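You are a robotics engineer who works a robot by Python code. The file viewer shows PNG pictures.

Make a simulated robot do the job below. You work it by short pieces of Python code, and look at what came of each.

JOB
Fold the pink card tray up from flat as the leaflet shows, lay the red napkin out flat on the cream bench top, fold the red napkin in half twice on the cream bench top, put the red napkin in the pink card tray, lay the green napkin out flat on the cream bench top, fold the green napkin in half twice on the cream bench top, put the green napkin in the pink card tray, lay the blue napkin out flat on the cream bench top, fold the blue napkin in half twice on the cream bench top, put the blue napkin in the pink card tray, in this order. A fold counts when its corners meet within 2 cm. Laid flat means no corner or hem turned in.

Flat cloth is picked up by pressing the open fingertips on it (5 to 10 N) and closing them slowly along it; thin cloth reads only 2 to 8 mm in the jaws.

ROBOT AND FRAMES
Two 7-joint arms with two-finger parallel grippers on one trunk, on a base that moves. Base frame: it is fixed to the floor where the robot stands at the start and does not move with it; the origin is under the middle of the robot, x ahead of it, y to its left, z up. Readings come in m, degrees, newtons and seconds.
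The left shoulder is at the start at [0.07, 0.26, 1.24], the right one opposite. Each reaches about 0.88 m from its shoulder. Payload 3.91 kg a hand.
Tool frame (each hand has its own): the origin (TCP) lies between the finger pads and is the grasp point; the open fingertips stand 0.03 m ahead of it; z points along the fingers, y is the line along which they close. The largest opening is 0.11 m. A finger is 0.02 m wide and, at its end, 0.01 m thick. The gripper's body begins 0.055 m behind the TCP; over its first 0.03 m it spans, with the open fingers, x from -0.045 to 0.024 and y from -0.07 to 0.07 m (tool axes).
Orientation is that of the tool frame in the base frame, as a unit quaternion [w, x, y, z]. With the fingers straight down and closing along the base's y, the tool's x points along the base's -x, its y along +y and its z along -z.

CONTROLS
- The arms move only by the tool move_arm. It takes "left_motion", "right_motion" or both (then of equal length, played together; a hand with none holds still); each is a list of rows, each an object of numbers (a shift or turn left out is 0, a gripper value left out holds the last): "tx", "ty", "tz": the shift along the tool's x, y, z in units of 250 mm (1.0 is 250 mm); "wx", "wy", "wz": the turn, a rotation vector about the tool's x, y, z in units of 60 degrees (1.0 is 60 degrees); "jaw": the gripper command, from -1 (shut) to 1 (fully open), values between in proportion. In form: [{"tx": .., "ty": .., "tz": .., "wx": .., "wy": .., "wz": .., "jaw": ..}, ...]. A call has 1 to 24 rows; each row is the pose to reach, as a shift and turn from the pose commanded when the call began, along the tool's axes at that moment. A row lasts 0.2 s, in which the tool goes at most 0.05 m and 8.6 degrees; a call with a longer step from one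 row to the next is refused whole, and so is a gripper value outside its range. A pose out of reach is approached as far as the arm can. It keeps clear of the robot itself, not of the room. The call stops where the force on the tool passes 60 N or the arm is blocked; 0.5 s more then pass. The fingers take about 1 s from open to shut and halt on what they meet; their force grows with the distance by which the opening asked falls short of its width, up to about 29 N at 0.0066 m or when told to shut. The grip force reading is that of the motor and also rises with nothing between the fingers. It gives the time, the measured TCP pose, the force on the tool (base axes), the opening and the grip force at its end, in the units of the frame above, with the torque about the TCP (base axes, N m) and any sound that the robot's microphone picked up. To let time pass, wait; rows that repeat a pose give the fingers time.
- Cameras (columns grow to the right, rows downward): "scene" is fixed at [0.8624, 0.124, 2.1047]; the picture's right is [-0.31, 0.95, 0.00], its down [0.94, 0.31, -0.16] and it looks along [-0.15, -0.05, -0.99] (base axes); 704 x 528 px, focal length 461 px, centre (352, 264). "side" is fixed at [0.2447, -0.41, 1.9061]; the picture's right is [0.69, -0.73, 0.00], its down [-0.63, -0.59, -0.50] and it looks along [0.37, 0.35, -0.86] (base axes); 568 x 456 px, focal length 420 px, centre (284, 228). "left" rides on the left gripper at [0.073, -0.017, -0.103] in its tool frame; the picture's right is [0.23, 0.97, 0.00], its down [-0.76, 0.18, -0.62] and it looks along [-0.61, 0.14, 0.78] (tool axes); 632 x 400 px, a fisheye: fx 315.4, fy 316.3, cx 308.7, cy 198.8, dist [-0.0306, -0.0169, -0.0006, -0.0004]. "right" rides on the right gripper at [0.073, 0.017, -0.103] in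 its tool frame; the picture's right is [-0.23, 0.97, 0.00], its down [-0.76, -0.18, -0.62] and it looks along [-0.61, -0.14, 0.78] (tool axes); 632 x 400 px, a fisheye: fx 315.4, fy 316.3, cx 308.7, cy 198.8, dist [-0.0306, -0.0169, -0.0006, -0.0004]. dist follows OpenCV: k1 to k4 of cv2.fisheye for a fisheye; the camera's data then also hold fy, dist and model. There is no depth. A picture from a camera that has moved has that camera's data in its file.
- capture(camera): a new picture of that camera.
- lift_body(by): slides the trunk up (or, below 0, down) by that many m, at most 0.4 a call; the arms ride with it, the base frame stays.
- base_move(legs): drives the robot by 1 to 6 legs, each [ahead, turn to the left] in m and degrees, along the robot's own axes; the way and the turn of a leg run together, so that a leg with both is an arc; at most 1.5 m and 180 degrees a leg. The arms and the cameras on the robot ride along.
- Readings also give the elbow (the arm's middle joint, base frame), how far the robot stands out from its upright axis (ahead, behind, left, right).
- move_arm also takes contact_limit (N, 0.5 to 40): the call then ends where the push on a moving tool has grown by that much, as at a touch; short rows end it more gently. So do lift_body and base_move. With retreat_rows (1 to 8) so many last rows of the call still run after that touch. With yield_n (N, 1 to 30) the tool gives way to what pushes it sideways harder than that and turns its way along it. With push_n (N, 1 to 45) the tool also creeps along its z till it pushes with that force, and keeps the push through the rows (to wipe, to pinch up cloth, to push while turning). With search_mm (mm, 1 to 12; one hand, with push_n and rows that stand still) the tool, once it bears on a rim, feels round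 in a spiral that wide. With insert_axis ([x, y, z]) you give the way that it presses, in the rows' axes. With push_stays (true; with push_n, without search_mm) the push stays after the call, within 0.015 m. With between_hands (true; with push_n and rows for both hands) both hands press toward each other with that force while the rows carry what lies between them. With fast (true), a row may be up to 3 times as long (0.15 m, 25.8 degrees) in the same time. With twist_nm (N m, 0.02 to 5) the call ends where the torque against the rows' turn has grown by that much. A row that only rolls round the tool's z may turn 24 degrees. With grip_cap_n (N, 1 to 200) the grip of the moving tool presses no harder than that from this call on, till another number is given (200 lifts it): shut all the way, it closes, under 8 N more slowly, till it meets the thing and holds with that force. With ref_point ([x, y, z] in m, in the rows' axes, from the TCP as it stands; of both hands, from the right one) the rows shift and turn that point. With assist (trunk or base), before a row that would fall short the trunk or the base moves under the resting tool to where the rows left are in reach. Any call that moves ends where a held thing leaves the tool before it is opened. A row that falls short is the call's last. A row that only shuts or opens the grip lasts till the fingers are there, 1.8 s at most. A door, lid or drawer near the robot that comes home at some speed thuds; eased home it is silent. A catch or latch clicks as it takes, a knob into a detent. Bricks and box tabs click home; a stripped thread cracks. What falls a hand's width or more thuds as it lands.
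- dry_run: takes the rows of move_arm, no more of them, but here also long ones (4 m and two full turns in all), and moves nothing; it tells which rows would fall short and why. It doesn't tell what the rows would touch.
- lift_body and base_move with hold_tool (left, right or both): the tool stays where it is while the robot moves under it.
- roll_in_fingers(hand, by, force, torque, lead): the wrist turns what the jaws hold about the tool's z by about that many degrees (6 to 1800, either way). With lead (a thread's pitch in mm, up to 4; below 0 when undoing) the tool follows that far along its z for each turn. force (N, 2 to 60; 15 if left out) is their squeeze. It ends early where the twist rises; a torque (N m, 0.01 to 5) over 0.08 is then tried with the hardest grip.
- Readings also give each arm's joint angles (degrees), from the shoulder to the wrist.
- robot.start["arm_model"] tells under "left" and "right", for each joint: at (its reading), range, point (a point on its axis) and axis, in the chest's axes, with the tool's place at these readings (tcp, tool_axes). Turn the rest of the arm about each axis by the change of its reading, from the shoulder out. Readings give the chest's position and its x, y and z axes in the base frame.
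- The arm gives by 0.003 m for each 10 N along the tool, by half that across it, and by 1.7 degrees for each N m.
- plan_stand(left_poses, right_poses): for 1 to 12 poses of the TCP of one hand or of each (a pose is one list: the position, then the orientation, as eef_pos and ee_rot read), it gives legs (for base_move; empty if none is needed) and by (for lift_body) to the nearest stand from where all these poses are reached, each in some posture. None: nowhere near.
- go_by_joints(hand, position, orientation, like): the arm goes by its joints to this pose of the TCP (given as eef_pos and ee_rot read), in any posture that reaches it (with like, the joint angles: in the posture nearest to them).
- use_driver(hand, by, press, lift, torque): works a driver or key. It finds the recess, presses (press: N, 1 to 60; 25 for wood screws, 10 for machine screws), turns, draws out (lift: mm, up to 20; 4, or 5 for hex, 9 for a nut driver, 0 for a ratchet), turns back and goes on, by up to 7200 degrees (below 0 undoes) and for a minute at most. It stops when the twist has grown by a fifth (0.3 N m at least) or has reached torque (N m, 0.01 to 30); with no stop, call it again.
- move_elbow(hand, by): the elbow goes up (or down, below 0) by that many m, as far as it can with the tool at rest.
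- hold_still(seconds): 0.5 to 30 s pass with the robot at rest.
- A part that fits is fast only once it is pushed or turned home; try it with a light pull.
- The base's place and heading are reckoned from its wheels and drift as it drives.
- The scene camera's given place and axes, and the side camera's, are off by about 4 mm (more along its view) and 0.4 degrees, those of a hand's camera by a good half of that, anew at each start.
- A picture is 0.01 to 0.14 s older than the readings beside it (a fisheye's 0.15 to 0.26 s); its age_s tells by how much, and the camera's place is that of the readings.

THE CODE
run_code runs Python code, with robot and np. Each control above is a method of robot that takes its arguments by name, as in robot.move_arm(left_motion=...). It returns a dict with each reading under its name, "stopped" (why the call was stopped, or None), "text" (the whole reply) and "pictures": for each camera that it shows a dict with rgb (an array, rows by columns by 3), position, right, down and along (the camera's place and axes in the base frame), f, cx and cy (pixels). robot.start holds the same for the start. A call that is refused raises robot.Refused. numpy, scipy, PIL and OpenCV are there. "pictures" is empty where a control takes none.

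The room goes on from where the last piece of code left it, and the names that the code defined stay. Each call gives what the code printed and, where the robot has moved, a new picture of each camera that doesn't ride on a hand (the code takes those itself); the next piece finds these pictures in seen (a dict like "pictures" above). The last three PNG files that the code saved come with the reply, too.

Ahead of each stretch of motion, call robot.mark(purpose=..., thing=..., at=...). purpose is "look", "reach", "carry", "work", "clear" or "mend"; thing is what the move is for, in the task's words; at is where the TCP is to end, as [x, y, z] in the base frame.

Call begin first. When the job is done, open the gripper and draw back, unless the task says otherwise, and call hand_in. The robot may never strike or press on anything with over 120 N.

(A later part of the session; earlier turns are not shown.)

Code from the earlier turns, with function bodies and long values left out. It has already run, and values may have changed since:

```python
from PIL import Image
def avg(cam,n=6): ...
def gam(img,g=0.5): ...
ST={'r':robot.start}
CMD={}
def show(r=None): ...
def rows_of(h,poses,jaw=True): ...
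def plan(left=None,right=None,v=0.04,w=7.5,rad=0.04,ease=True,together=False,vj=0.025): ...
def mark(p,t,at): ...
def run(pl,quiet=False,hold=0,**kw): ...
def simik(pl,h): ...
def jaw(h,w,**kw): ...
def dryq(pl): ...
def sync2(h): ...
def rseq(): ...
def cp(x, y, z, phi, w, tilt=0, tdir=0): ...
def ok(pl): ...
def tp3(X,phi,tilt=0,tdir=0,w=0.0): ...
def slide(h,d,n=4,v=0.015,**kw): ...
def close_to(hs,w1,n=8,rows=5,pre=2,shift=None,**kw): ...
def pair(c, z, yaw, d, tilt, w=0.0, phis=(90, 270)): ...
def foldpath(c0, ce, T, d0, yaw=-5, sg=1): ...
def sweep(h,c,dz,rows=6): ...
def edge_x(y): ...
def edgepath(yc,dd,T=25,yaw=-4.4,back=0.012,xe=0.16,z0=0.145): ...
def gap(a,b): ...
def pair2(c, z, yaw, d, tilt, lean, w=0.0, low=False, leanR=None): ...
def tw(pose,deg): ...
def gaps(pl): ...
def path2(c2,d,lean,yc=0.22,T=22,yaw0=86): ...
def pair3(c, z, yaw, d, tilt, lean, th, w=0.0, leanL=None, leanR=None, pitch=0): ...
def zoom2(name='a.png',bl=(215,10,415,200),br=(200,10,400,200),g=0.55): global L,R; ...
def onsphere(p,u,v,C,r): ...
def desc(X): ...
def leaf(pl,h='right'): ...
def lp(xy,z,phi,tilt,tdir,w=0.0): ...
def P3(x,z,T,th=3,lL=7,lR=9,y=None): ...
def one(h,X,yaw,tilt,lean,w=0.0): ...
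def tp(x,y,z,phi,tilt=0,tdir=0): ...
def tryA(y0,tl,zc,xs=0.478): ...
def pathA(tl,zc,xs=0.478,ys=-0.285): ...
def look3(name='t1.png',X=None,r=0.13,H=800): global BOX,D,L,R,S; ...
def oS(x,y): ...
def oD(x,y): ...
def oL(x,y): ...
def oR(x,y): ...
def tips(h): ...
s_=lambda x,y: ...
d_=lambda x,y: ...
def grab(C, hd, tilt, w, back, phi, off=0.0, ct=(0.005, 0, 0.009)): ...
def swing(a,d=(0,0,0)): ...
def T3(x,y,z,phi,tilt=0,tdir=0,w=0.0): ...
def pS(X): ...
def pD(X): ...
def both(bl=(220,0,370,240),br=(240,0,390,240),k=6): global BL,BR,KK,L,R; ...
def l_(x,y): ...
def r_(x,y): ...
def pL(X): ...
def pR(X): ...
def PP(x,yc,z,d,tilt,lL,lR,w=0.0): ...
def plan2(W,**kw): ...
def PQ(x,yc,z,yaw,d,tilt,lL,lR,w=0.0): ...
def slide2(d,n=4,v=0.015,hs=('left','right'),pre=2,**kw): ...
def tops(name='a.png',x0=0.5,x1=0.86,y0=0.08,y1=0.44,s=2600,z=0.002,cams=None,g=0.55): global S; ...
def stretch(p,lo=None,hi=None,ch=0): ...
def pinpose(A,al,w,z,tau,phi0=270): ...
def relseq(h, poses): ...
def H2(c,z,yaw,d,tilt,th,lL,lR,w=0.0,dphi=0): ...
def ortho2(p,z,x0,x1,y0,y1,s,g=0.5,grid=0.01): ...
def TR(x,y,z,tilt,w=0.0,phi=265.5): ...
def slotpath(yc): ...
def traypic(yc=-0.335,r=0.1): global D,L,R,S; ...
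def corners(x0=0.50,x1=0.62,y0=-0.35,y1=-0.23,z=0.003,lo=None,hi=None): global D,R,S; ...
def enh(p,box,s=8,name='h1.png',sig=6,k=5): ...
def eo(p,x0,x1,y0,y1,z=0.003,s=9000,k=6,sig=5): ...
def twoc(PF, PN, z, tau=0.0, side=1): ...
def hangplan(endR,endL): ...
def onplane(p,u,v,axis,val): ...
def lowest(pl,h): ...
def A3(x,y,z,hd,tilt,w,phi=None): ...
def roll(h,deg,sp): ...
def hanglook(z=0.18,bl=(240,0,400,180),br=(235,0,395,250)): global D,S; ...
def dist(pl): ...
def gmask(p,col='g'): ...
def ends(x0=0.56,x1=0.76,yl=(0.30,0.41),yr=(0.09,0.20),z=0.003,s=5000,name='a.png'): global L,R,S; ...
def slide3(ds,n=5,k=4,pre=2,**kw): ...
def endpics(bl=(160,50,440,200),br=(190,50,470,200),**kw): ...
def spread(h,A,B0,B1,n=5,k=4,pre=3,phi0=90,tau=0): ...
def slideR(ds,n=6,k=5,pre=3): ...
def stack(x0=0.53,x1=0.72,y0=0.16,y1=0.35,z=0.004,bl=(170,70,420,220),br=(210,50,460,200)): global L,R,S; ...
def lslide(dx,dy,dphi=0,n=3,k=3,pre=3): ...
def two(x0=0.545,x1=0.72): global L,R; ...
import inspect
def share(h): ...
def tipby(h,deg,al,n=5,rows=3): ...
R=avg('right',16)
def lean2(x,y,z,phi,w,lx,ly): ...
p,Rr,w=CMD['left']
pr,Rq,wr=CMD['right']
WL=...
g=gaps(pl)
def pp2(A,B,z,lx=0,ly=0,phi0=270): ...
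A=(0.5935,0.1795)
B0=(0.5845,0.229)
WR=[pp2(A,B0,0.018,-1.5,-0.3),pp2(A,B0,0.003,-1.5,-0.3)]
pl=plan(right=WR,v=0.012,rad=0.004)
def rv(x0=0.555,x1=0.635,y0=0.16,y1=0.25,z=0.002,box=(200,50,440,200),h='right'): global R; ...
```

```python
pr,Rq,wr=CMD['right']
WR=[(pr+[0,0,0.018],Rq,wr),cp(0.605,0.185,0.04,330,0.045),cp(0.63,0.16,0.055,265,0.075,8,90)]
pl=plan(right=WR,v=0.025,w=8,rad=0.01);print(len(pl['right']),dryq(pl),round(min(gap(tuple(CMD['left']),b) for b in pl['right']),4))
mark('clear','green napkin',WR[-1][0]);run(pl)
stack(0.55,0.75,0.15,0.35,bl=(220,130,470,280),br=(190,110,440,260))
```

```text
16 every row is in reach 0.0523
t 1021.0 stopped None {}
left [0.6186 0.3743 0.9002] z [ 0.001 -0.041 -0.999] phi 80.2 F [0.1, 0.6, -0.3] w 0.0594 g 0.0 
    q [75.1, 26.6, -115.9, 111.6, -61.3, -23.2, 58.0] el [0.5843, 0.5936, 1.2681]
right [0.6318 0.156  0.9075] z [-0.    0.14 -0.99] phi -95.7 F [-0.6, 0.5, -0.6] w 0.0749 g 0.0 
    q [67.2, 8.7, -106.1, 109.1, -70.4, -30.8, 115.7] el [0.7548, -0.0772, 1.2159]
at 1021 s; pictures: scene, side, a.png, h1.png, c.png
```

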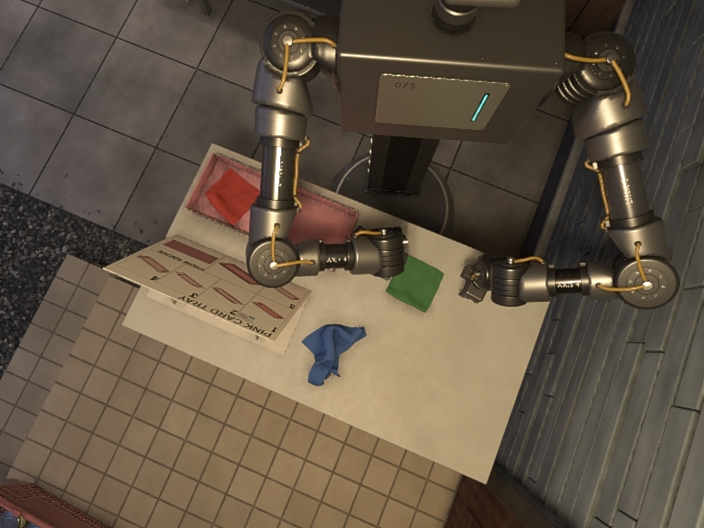

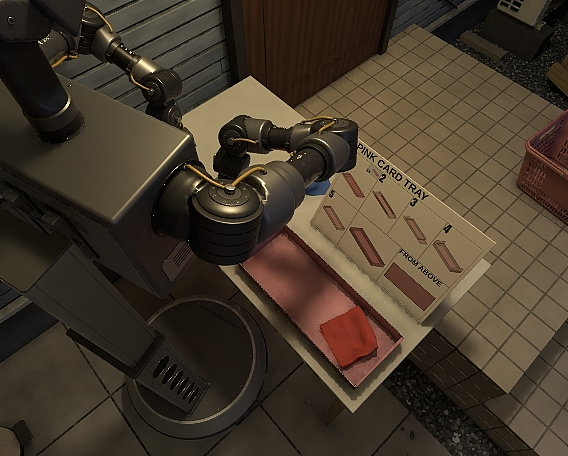

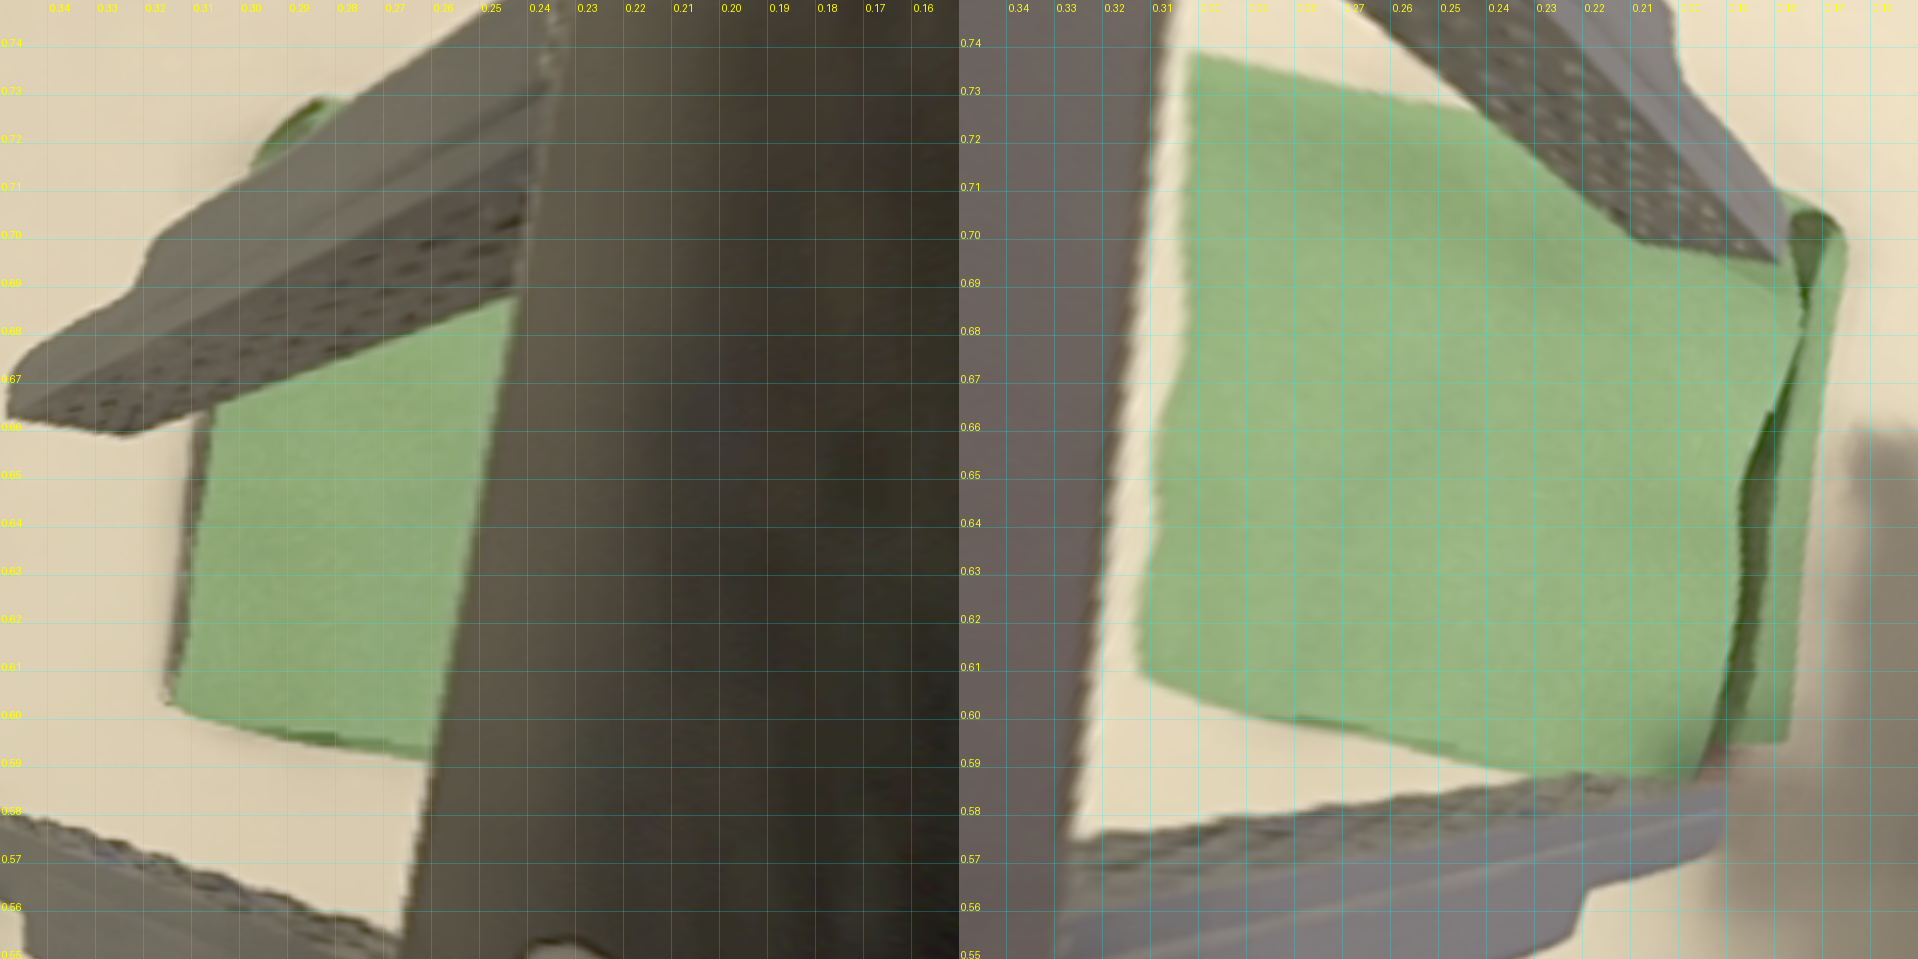

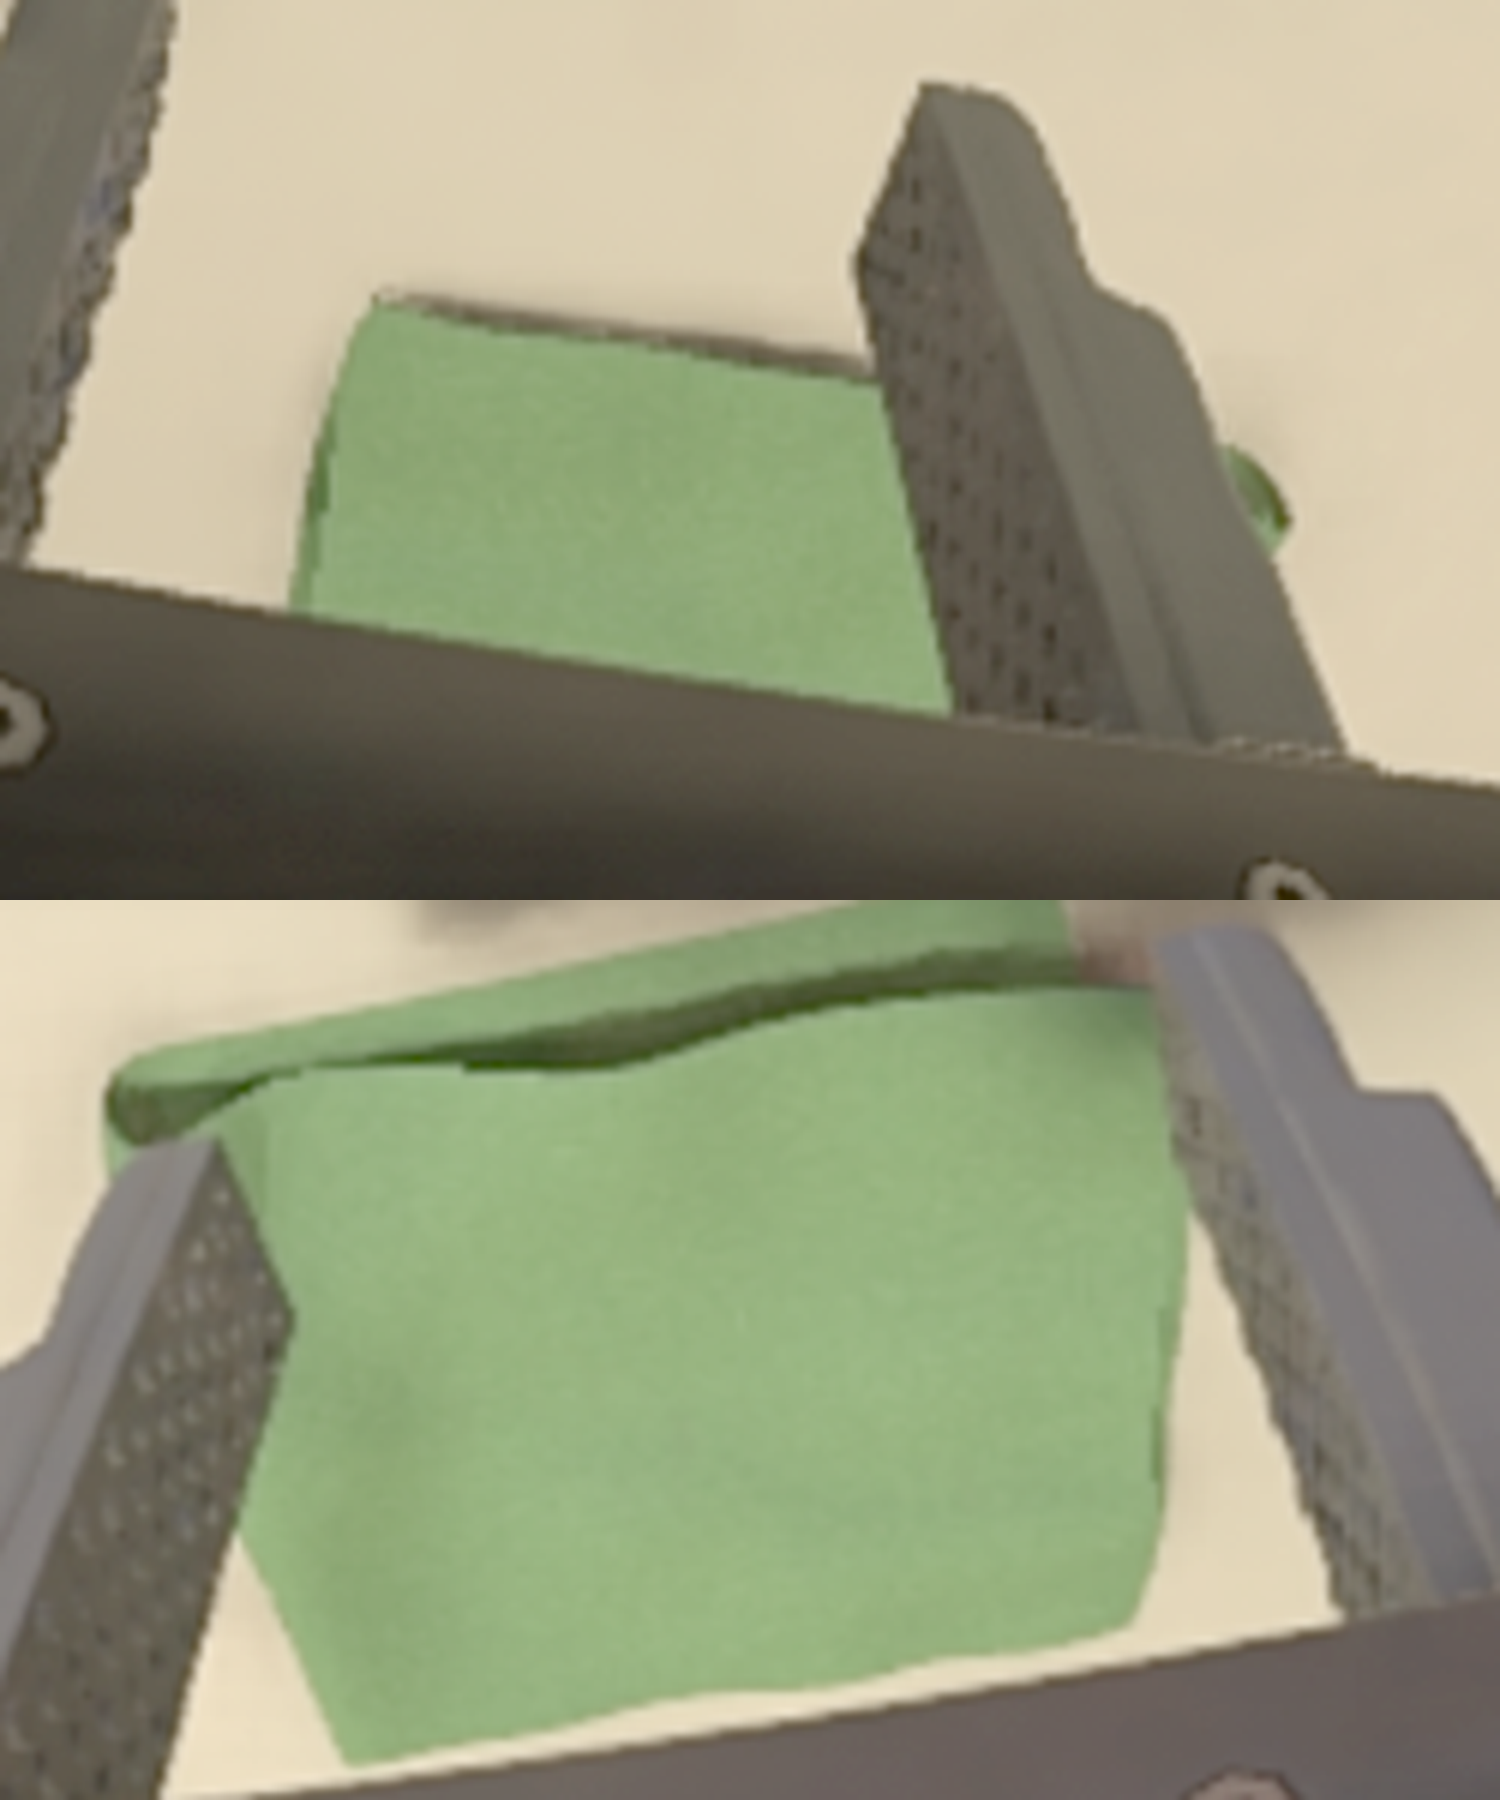

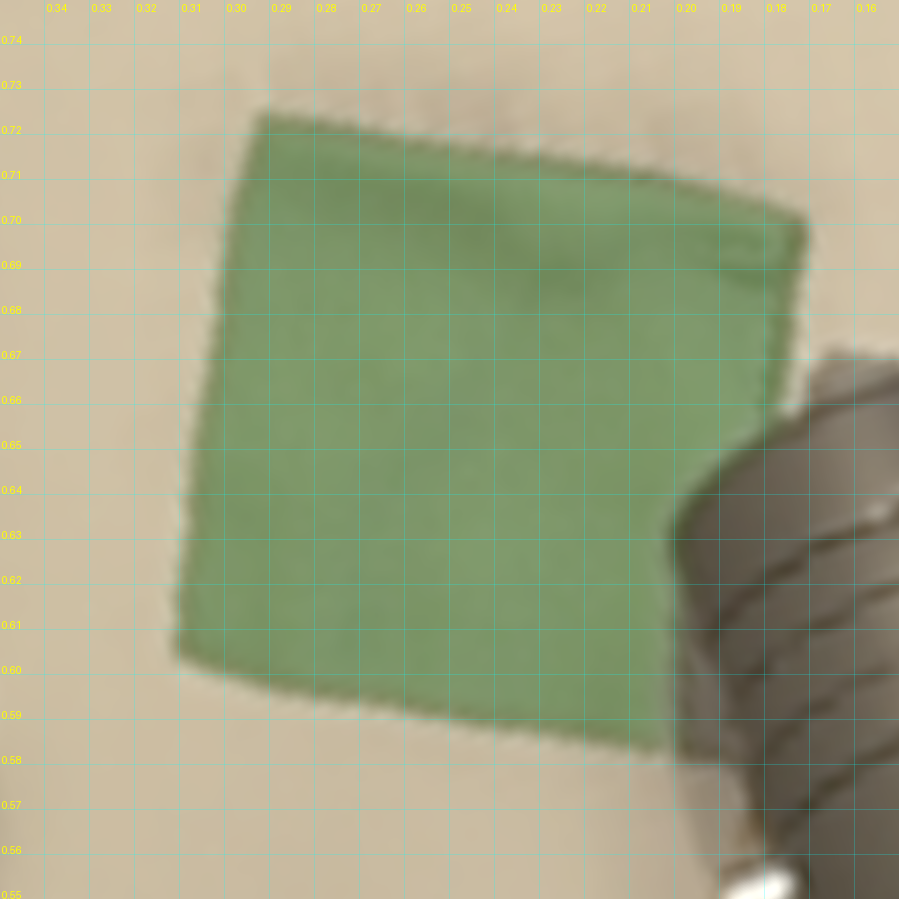

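```python
import linecache
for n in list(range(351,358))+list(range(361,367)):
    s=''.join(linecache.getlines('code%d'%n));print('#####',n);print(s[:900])
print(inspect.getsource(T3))
traypic(-0.22,0.13)
```

```text
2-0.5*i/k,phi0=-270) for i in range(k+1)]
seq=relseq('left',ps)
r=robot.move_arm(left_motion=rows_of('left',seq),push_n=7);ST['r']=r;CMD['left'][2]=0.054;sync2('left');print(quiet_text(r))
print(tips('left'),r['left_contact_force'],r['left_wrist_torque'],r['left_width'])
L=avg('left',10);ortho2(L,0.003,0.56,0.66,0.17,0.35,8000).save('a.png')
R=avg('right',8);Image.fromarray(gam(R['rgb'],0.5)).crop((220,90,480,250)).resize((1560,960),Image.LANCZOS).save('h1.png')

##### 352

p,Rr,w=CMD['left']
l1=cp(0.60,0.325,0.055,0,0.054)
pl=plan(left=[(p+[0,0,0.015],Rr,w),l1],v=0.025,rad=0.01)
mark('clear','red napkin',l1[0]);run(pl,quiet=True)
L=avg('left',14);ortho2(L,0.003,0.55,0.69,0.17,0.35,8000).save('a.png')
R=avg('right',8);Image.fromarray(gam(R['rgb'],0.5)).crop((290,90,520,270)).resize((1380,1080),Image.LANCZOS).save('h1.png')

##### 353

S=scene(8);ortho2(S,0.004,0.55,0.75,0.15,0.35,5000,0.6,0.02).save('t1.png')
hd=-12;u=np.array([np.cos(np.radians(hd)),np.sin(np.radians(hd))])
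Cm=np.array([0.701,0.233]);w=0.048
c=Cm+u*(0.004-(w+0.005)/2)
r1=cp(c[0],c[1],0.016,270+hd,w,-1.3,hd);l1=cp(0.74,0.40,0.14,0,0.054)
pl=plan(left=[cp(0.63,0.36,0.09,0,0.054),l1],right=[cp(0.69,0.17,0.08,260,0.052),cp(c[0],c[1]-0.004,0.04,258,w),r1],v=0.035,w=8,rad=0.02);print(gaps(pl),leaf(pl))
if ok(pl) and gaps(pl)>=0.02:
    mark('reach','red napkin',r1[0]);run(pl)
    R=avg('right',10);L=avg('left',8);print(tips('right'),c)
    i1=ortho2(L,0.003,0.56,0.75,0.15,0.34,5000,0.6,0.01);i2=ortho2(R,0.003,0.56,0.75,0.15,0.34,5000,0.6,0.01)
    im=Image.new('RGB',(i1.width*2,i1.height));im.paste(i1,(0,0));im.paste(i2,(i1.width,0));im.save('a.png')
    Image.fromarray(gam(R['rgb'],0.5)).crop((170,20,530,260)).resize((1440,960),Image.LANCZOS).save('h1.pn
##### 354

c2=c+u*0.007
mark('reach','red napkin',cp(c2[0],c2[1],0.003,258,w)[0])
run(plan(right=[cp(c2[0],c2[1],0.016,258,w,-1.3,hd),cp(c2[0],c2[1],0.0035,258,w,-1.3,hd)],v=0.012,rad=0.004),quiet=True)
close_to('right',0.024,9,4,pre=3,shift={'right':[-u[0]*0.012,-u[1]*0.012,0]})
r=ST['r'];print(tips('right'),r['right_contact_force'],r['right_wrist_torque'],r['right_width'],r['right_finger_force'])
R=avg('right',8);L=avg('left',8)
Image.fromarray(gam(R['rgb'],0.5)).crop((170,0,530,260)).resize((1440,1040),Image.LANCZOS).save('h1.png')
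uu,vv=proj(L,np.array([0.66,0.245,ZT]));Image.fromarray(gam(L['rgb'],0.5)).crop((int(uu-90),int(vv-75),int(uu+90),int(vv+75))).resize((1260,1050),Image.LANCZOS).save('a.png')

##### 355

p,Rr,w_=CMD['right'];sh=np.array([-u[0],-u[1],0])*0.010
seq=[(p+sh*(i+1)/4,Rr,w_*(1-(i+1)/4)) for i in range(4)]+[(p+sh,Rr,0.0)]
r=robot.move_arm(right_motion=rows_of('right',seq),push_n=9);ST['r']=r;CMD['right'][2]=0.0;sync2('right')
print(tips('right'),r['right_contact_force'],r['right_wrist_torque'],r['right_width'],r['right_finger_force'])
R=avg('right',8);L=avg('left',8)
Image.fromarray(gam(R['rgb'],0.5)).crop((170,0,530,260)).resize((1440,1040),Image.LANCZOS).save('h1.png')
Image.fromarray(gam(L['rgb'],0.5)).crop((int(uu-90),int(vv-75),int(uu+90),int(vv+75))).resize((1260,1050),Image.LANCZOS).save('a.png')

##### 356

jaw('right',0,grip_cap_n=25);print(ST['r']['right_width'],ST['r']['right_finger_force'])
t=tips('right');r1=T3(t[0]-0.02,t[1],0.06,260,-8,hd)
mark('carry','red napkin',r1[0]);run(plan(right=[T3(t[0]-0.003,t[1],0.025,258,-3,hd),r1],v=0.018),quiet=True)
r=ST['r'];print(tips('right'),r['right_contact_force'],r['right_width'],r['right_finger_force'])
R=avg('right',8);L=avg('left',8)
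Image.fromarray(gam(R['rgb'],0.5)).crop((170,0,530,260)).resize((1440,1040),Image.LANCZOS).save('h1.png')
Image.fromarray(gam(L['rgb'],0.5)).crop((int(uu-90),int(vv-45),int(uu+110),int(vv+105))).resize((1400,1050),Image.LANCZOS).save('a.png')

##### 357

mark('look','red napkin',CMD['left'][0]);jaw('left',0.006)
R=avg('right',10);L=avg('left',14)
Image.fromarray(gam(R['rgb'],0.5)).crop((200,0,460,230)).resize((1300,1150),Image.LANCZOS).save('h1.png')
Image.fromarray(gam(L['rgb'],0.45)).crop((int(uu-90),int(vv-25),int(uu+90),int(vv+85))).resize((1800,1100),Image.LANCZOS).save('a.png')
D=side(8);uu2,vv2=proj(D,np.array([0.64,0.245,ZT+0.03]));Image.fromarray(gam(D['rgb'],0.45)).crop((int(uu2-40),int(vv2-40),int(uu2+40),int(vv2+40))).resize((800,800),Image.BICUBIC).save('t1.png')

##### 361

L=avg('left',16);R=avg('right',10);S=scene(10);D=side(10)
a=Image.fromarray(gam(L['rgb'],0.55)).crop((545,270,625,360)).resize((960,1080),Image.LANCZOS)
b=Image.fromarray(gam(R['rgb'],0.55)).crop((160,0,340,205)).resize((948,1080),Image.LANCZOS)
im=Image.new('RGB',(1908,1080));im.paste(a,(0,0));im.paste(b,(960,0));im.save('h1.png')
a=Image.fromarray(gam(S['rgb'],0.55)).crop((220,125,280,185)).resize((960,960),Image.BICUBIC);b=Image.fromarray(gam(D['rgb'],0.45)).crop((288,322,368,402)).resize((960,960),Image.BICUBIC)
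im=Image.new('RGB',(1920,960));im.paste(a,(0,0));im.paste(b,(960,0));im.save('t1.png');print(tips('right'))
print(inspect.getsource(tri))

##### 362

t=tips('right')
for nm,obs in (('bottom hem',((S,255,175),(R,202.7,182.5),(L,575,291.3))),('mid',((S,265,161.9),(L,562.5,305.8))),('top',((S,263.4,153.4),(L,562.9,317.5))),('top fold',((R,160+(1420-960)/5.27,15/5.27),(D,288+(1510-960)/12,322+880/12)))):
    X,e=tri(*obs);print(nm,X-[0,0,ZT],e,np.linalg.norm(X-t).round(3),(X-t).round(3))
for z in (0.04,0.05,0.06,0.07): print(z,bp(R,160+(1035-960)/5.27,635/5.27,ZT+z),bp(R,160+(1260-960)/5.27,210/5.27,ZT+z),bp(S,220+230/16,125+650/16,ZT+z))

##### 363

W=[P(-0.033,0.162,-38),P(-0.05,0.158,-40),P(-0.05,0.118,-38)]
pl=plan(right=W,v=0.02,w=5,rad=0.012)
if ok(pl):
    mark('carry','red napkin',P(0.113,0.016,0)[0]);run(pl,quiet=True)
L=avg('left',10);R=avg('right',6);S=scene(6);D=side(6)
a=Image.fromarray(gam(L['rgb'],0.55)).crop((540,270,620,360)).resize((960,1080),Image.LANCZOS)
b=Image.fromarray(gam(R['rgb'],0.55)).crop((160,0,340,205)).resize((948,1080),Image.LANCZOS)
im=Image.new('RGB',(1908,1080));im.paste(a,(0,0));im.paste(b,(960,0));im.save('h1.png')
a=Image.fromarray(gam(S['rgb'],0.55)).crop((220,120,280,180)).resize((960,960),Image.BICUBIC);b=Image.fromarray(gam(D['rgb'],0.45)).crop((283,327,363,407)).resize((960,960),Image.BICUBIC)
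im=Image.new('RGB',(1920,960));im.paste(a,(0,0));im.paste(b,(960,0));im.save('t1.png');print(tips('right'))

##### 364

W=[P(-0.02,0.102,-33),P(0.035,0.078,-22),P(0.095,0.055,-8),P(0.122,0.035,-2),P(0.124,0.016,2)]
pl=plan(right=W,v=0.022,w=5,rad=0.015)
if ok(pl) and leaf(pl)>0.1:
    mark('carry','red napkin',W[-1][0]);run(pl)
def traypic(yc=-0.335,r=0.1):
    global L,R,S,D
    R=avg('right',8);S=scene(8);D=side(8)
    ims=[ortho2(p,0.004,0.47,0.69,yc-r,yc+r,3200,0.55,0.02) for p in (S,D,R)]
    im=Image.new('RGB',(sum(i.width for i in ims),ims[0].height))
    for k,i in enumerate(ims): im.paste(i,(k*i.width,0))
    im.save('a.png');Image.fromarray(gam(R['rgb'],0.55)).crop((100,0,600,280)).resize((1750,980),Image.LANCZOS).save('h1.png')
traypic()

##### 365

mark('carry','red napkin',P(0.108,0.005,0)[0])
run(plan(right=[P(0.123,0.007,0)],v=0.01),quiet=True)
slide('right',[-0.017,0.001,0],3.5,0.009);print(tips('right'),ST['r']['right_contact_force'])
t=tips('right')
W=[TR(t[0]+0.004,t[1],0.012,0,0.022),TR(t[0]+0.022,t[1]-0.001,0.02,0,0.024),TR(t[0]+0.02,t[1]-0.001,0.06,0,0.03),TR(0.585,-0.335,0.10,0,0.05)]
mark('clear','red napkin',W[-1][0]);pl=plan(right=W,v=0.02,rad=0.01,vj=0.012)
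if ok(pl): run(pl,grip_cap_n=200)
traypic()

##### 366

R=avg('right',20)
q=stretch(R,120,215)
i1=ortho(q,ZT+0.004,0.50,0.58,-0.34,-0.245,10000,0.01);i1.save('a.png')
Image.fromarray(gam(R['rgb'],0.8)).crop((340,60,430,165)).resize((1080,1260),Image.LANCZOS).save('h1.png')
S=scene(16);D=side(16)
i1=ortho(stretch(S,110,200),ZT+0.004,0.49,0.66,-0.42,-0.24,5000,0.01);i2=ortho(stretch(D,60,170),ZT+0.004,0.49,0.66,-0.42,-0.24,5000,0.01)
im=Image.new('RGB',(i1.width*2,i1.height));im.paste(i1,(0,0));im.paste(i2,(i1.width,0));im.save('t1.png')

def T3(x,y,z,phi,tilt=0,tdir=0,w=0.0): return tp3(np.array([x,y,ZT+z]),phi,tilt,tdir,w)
at 1021 s; pictures: h1.png
```

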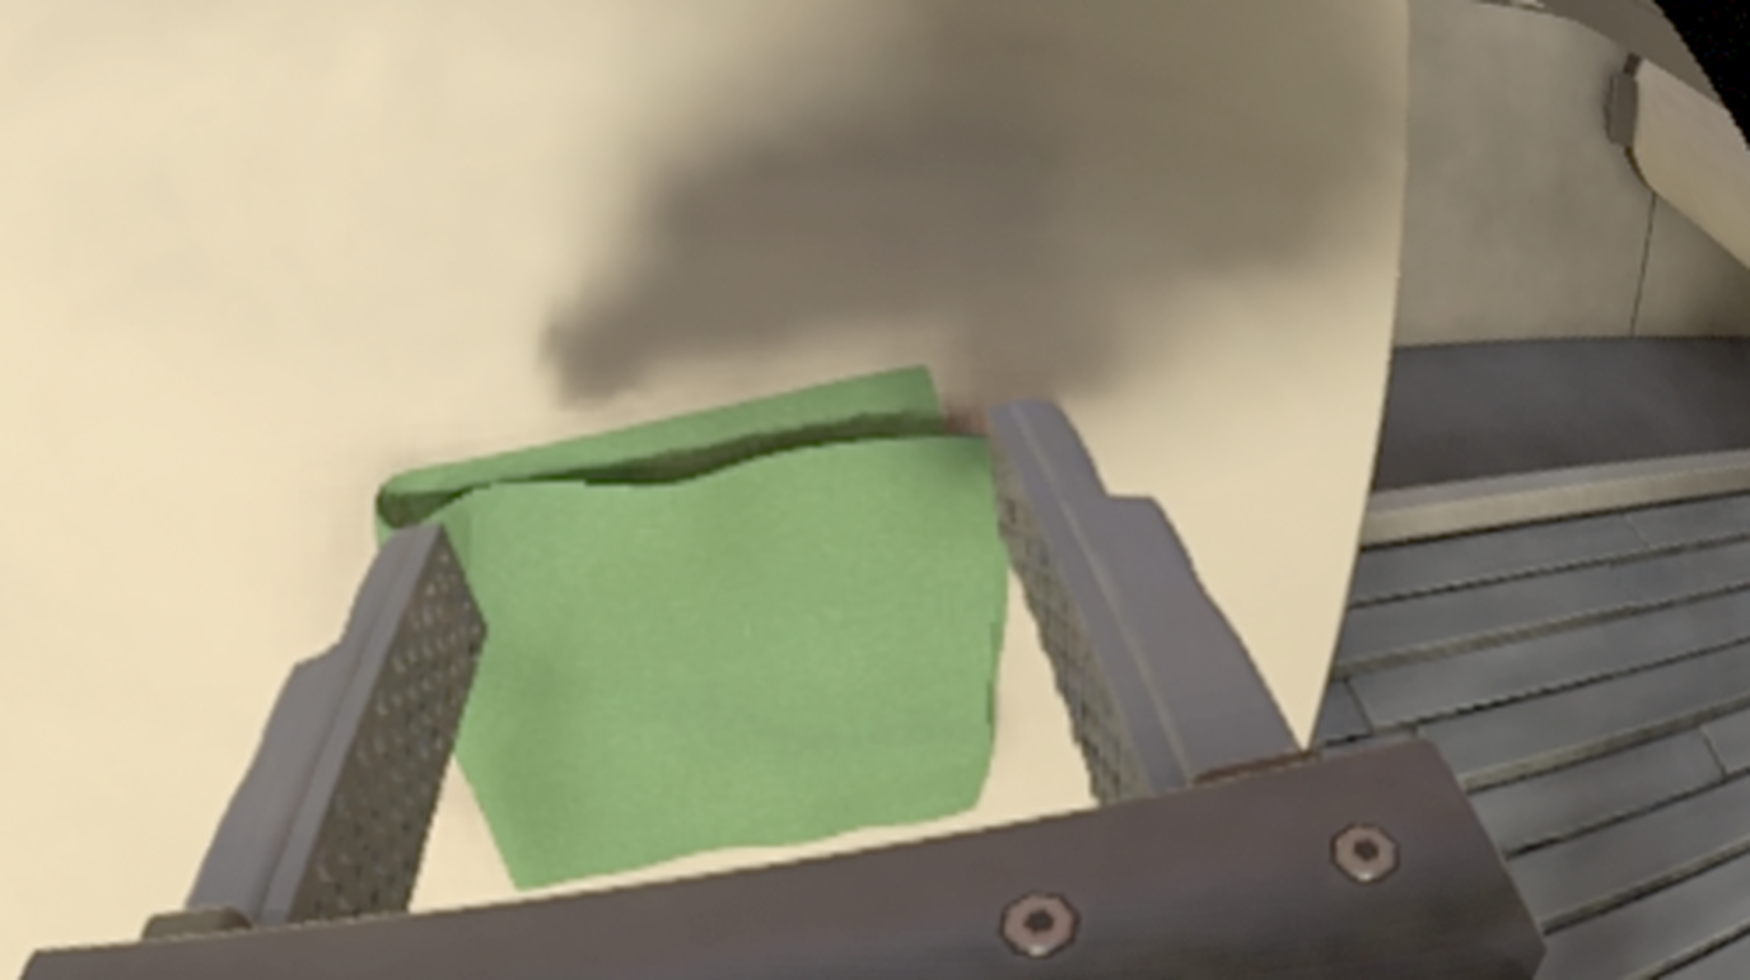

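```python
hd=-9.5;u=np.array([np.cos(np.radians(hd)),np.sin(np.radians(hd))])
Cm=np.array([0.718,0.232]);w=0.048
c=Cm+u*(0.007-(w+0.005)/2)
r1=cp(c[0],c[1],0.02,270+hd,w,-1.3,hd)
pl=plan(right=[cp(c[0]-0.012,c[1]-0.014,0.045,262,0.052,2,90),r1],v=0.03,w=8,rad=0.02)
g=min(gap(tuple(CMD['left']),b) for b in pl['right']);print(g,leaf(pl))
if ok(pl) and g>=0.02:
    mark('reach','green napkin',cp(c[0],c[1],0.0035,270+hd,w)[0]);run(pl)
    rv(0.65,0.76,0.16,0.29,0.003,box=(190,40,440,230))
```

```text
0.03242944762984753 0.198
t 1022.8 stopped None {}
left [0.6186 0.3743 0.9003] z [ 0.001 -0.041 -0.999] phi 80.2 F [-0.3, -0.3, -0.1] w 0.0594 g 0.0 
    q [75.2, 26.6, -115.9, 111.7, -61.3, -23.2, 58.1] el [0.5843, 0.5936, 1.2681]
right [0.6995 0.2355 0.8695] z [-0.024  0.003 -1.   ] phi -99.7 F [0.6, 0.0, 0.1] w 0.0484 g 0.0 
    q [67.6, -6.0, -106.7, 72.5, -69.4, -15.6, 101.8] el [0.7296, 0.0174, 1.2187]
at 1023 s; pictures: scene, side, a.png
```

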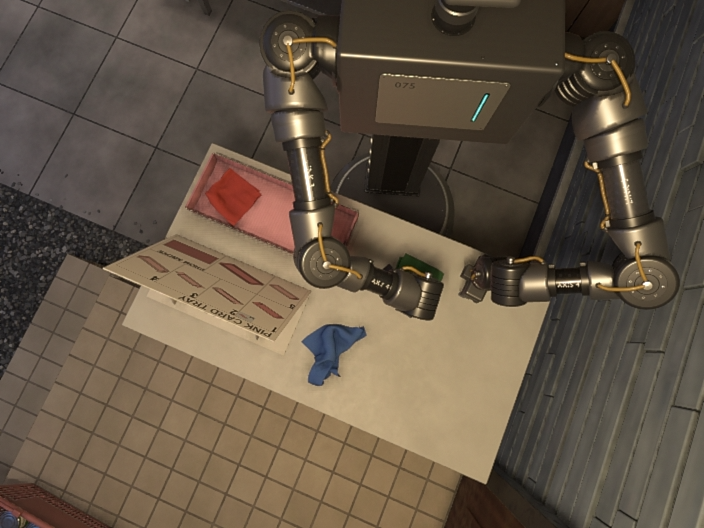

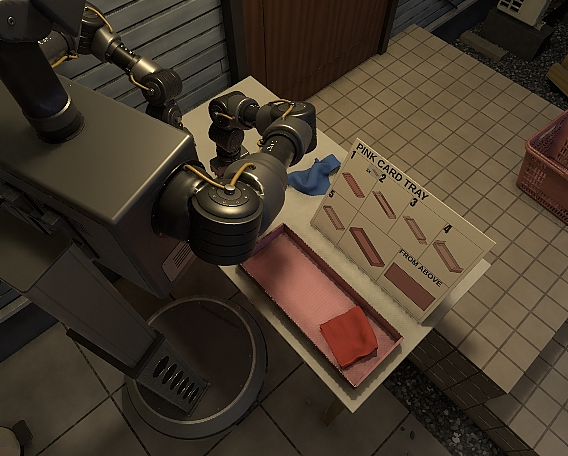

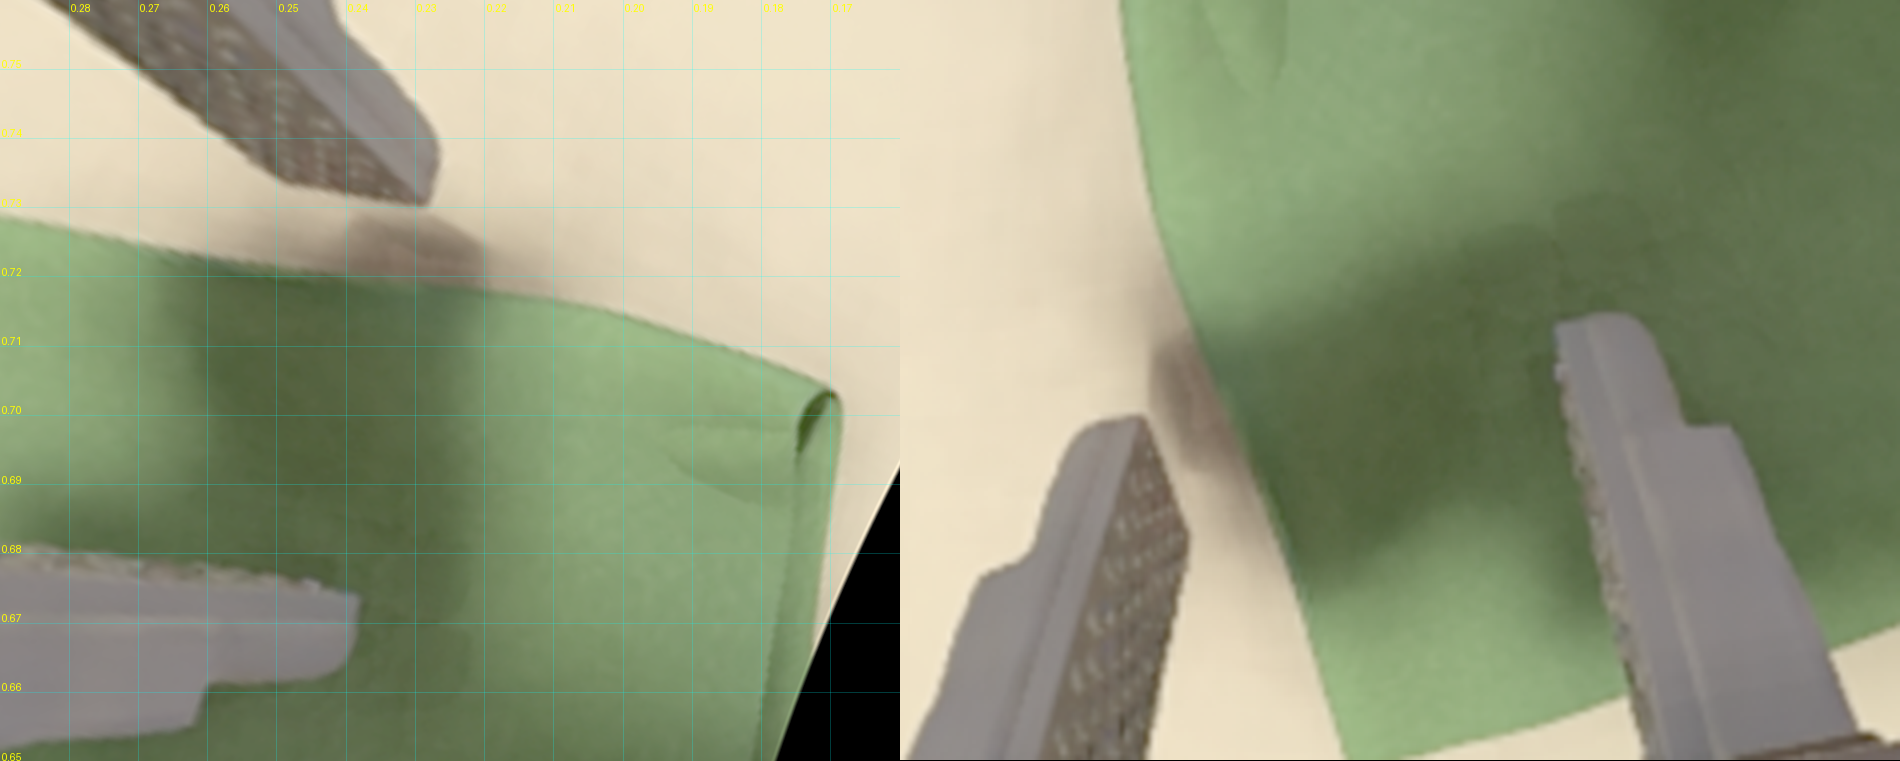

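```python
run(plan(right=[cp(c[0],c[1],0.003,270+hd,w,-1.3,hd)],v=0.012,rad=0.004),quiet=True)
U=np.array([u[0],u[1],0])
close_to('right',0.024,9,4,pre=3,shift={'right':-U*0.012})
show();share('right')
R=avg('right',8);L=avg('left',8)
Image.fromarray(gam(R['rgb'],0.5)).crop((170,0,530,260)).resize((1440,1040),Image.LANCZOS).save('h1.png')
Image.fromarray(gam(L['rgb'],0.5)).crop((260,130,500,300)).resize((1440,1020),Image.LANCZOS).save('a.png')
```

```text
t 1025.7 stopped None {}
left [0.6184 0.3741 0.9004] z [ 0.001 -0.041 -0.999] phi 80.2 F [-0.2, 0.9, -0.4] w 0.0594 g 0.1 
    q [75.2, 26.6, -115.9, 111.7, -61.3, -23.2, 58.1] el [0.5843, 0.5936, 1.2681]
right [0.69   0.2369 0.8525] z [-0.025  0.008 -1.   ] phi -99.8 F [0.7, -1.9, 10.6] w 0.0235 g 3.2 
    q [65.3, -6.8, -107.5, 70.4, -67.8, -16.9, 100.6] el [0.7214, 0.0203, 1.2062]
right F [ 0.7 -1.9 10.6] T [0.   0.1  0.03] centre of push (tool x,y) -0.0032 0.0114 base [0.6786 0.2422 0.8228]
at 1026 s; pictures: scene, side, h1.png, a.png
```

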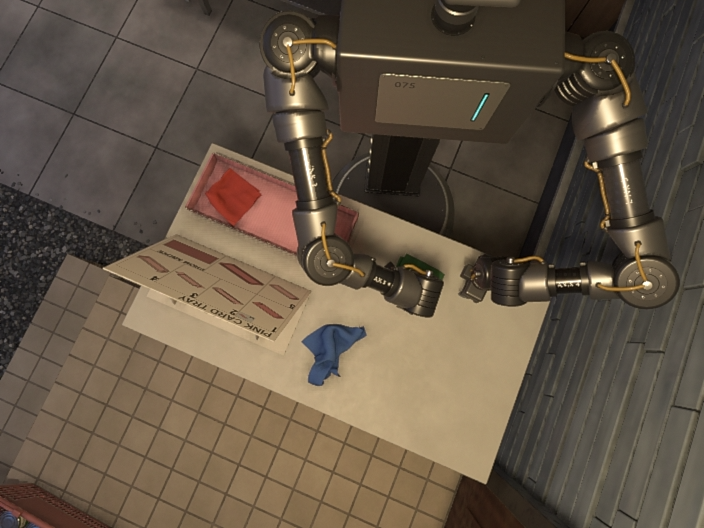

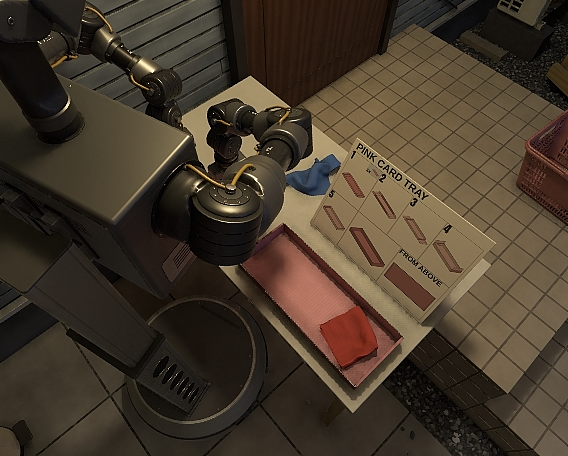

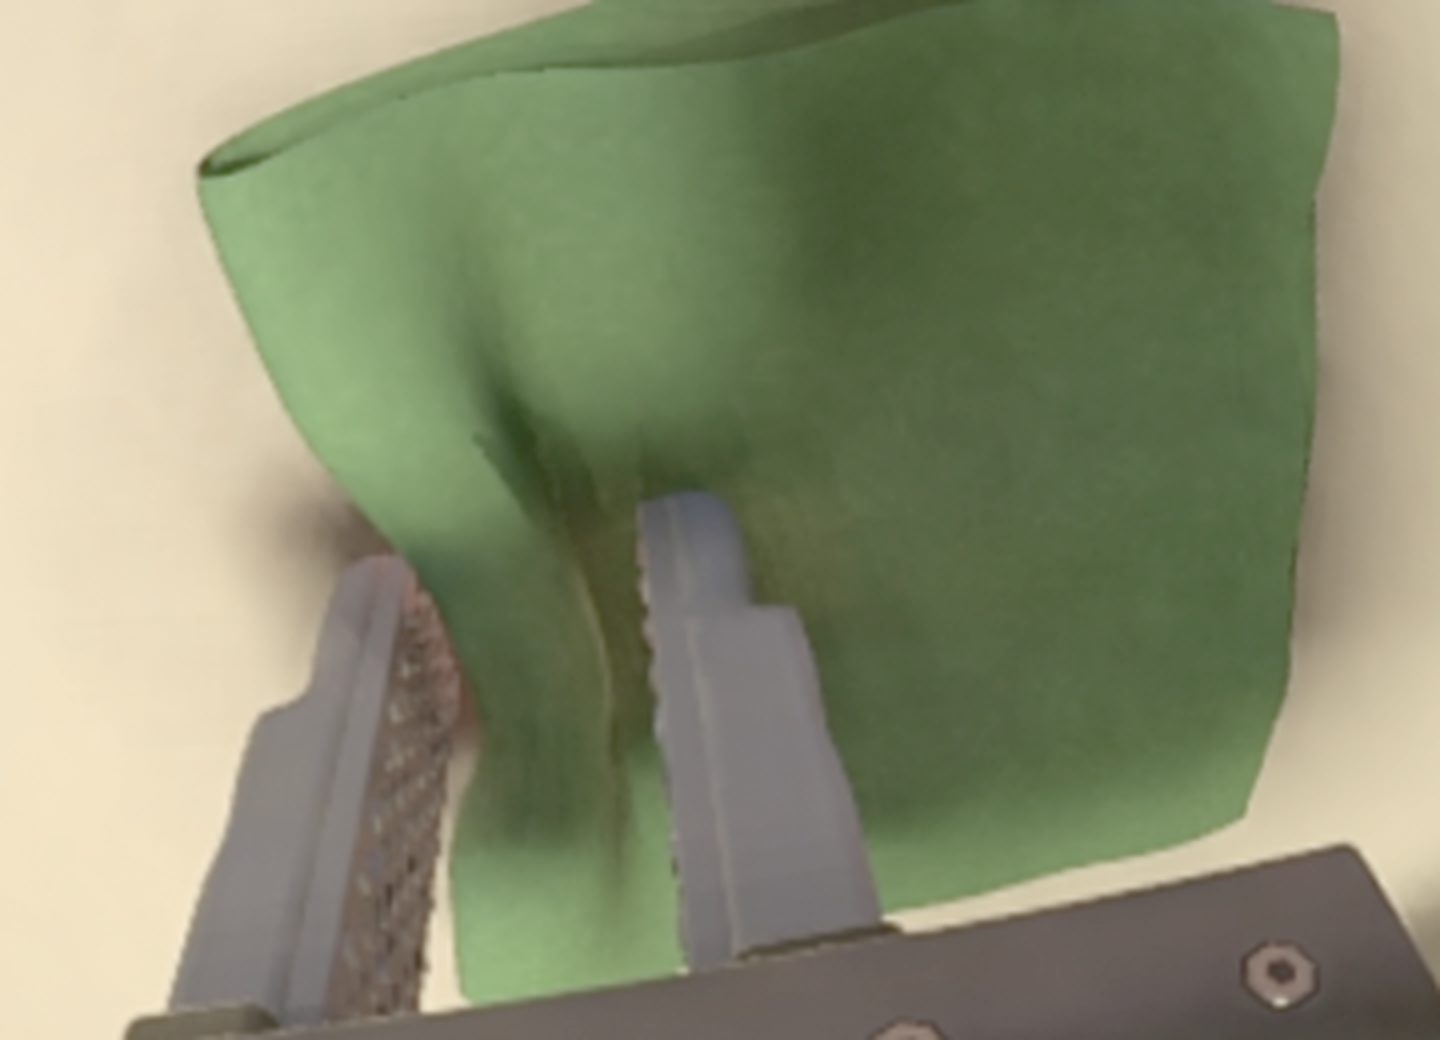

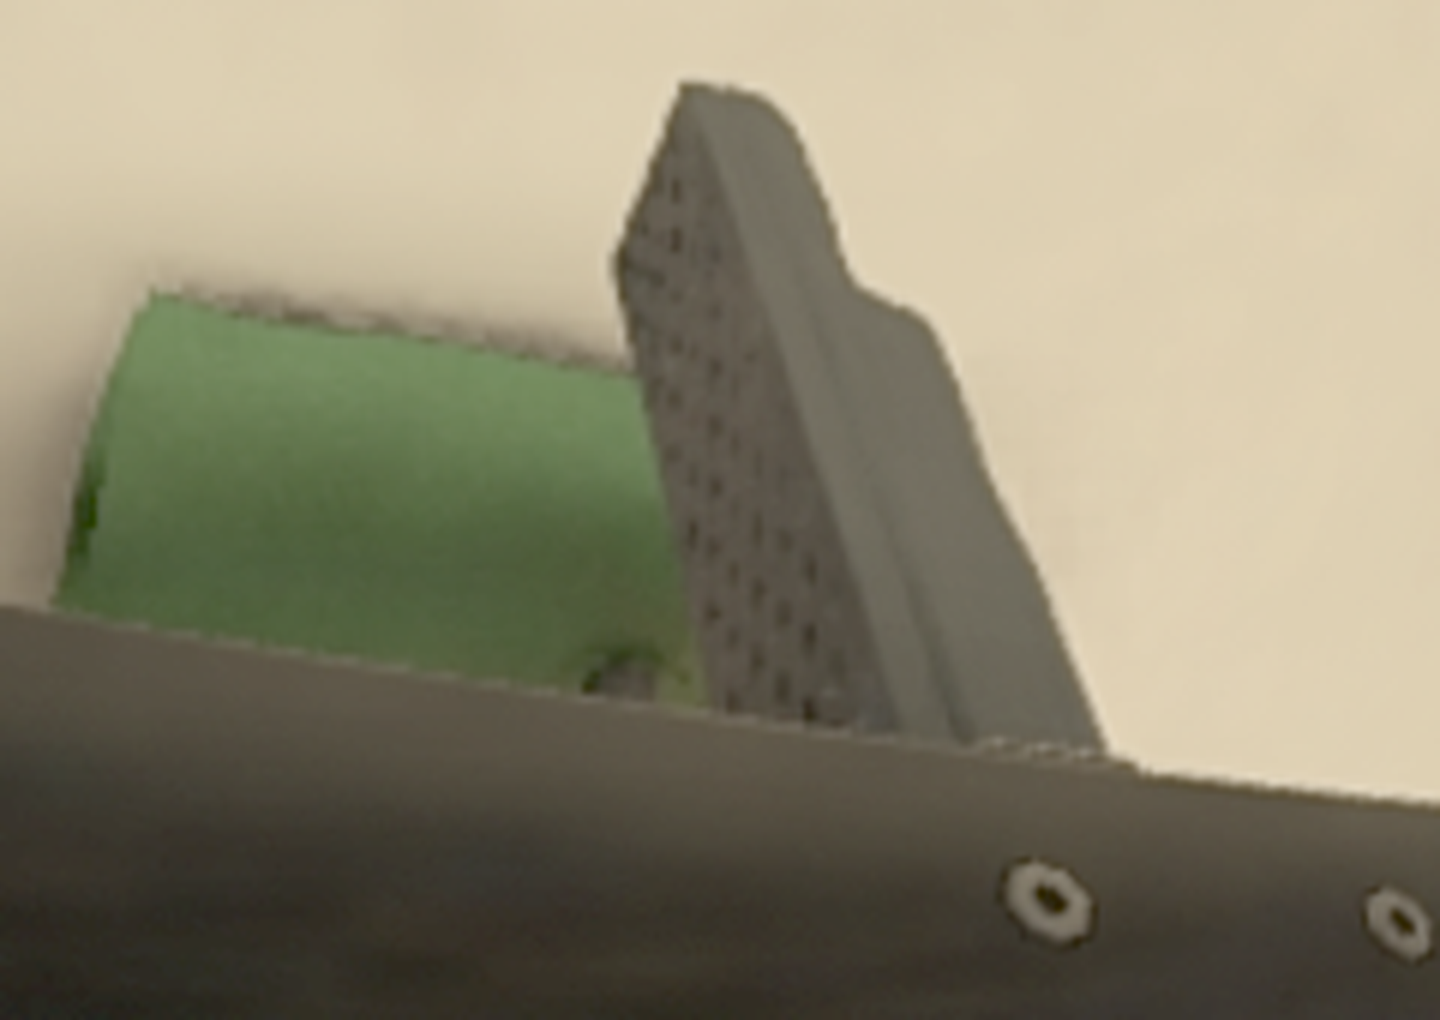

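```python
p,Rr,w_=CMD['right'];sh=-U*0.010
seq=[(p+sh*(i+1)/4,Rr,w_*(1-(i+1)/4)) for i in range(4)]+[(p+sh,Rr,0.0)]
r=robot.move_arm(right_motion=rows_of('right',seq),push_n=9);ST['r']=r;CMD['right'][2]=0.0;sync2('right')
print(tips('right'),r['right_contact_force'],r['right_wrist_torque'],r['right_width'],r['right_finger_force'])
if r['right_finger_force']<20: jaw('right',0,grip_cap_n=25);print(ST['r']['right_width'],ST['r']['right_finger_force'])
R=avg('right',8);L=avg('left',8)
Image.fromarray(gam(R['rgb'],0.5)).crop((170,0,530,260)).resize((1440,1040),Image.LANCZOS).save('h1.png')
Image.fromarray(gam(L['rgb'],0.5)).crop((260,130,500,300)).resize((1440,1020),Image.LANCZOS).save('a.png')
```

```text
[0.6792 0.2387 0.8217] [1.3, 0.2, 7.8] [0.02, -0.03, -0.02] 0.0111 29.2
at 1027 s; pictures: scene, side, h1.png, a.png
```

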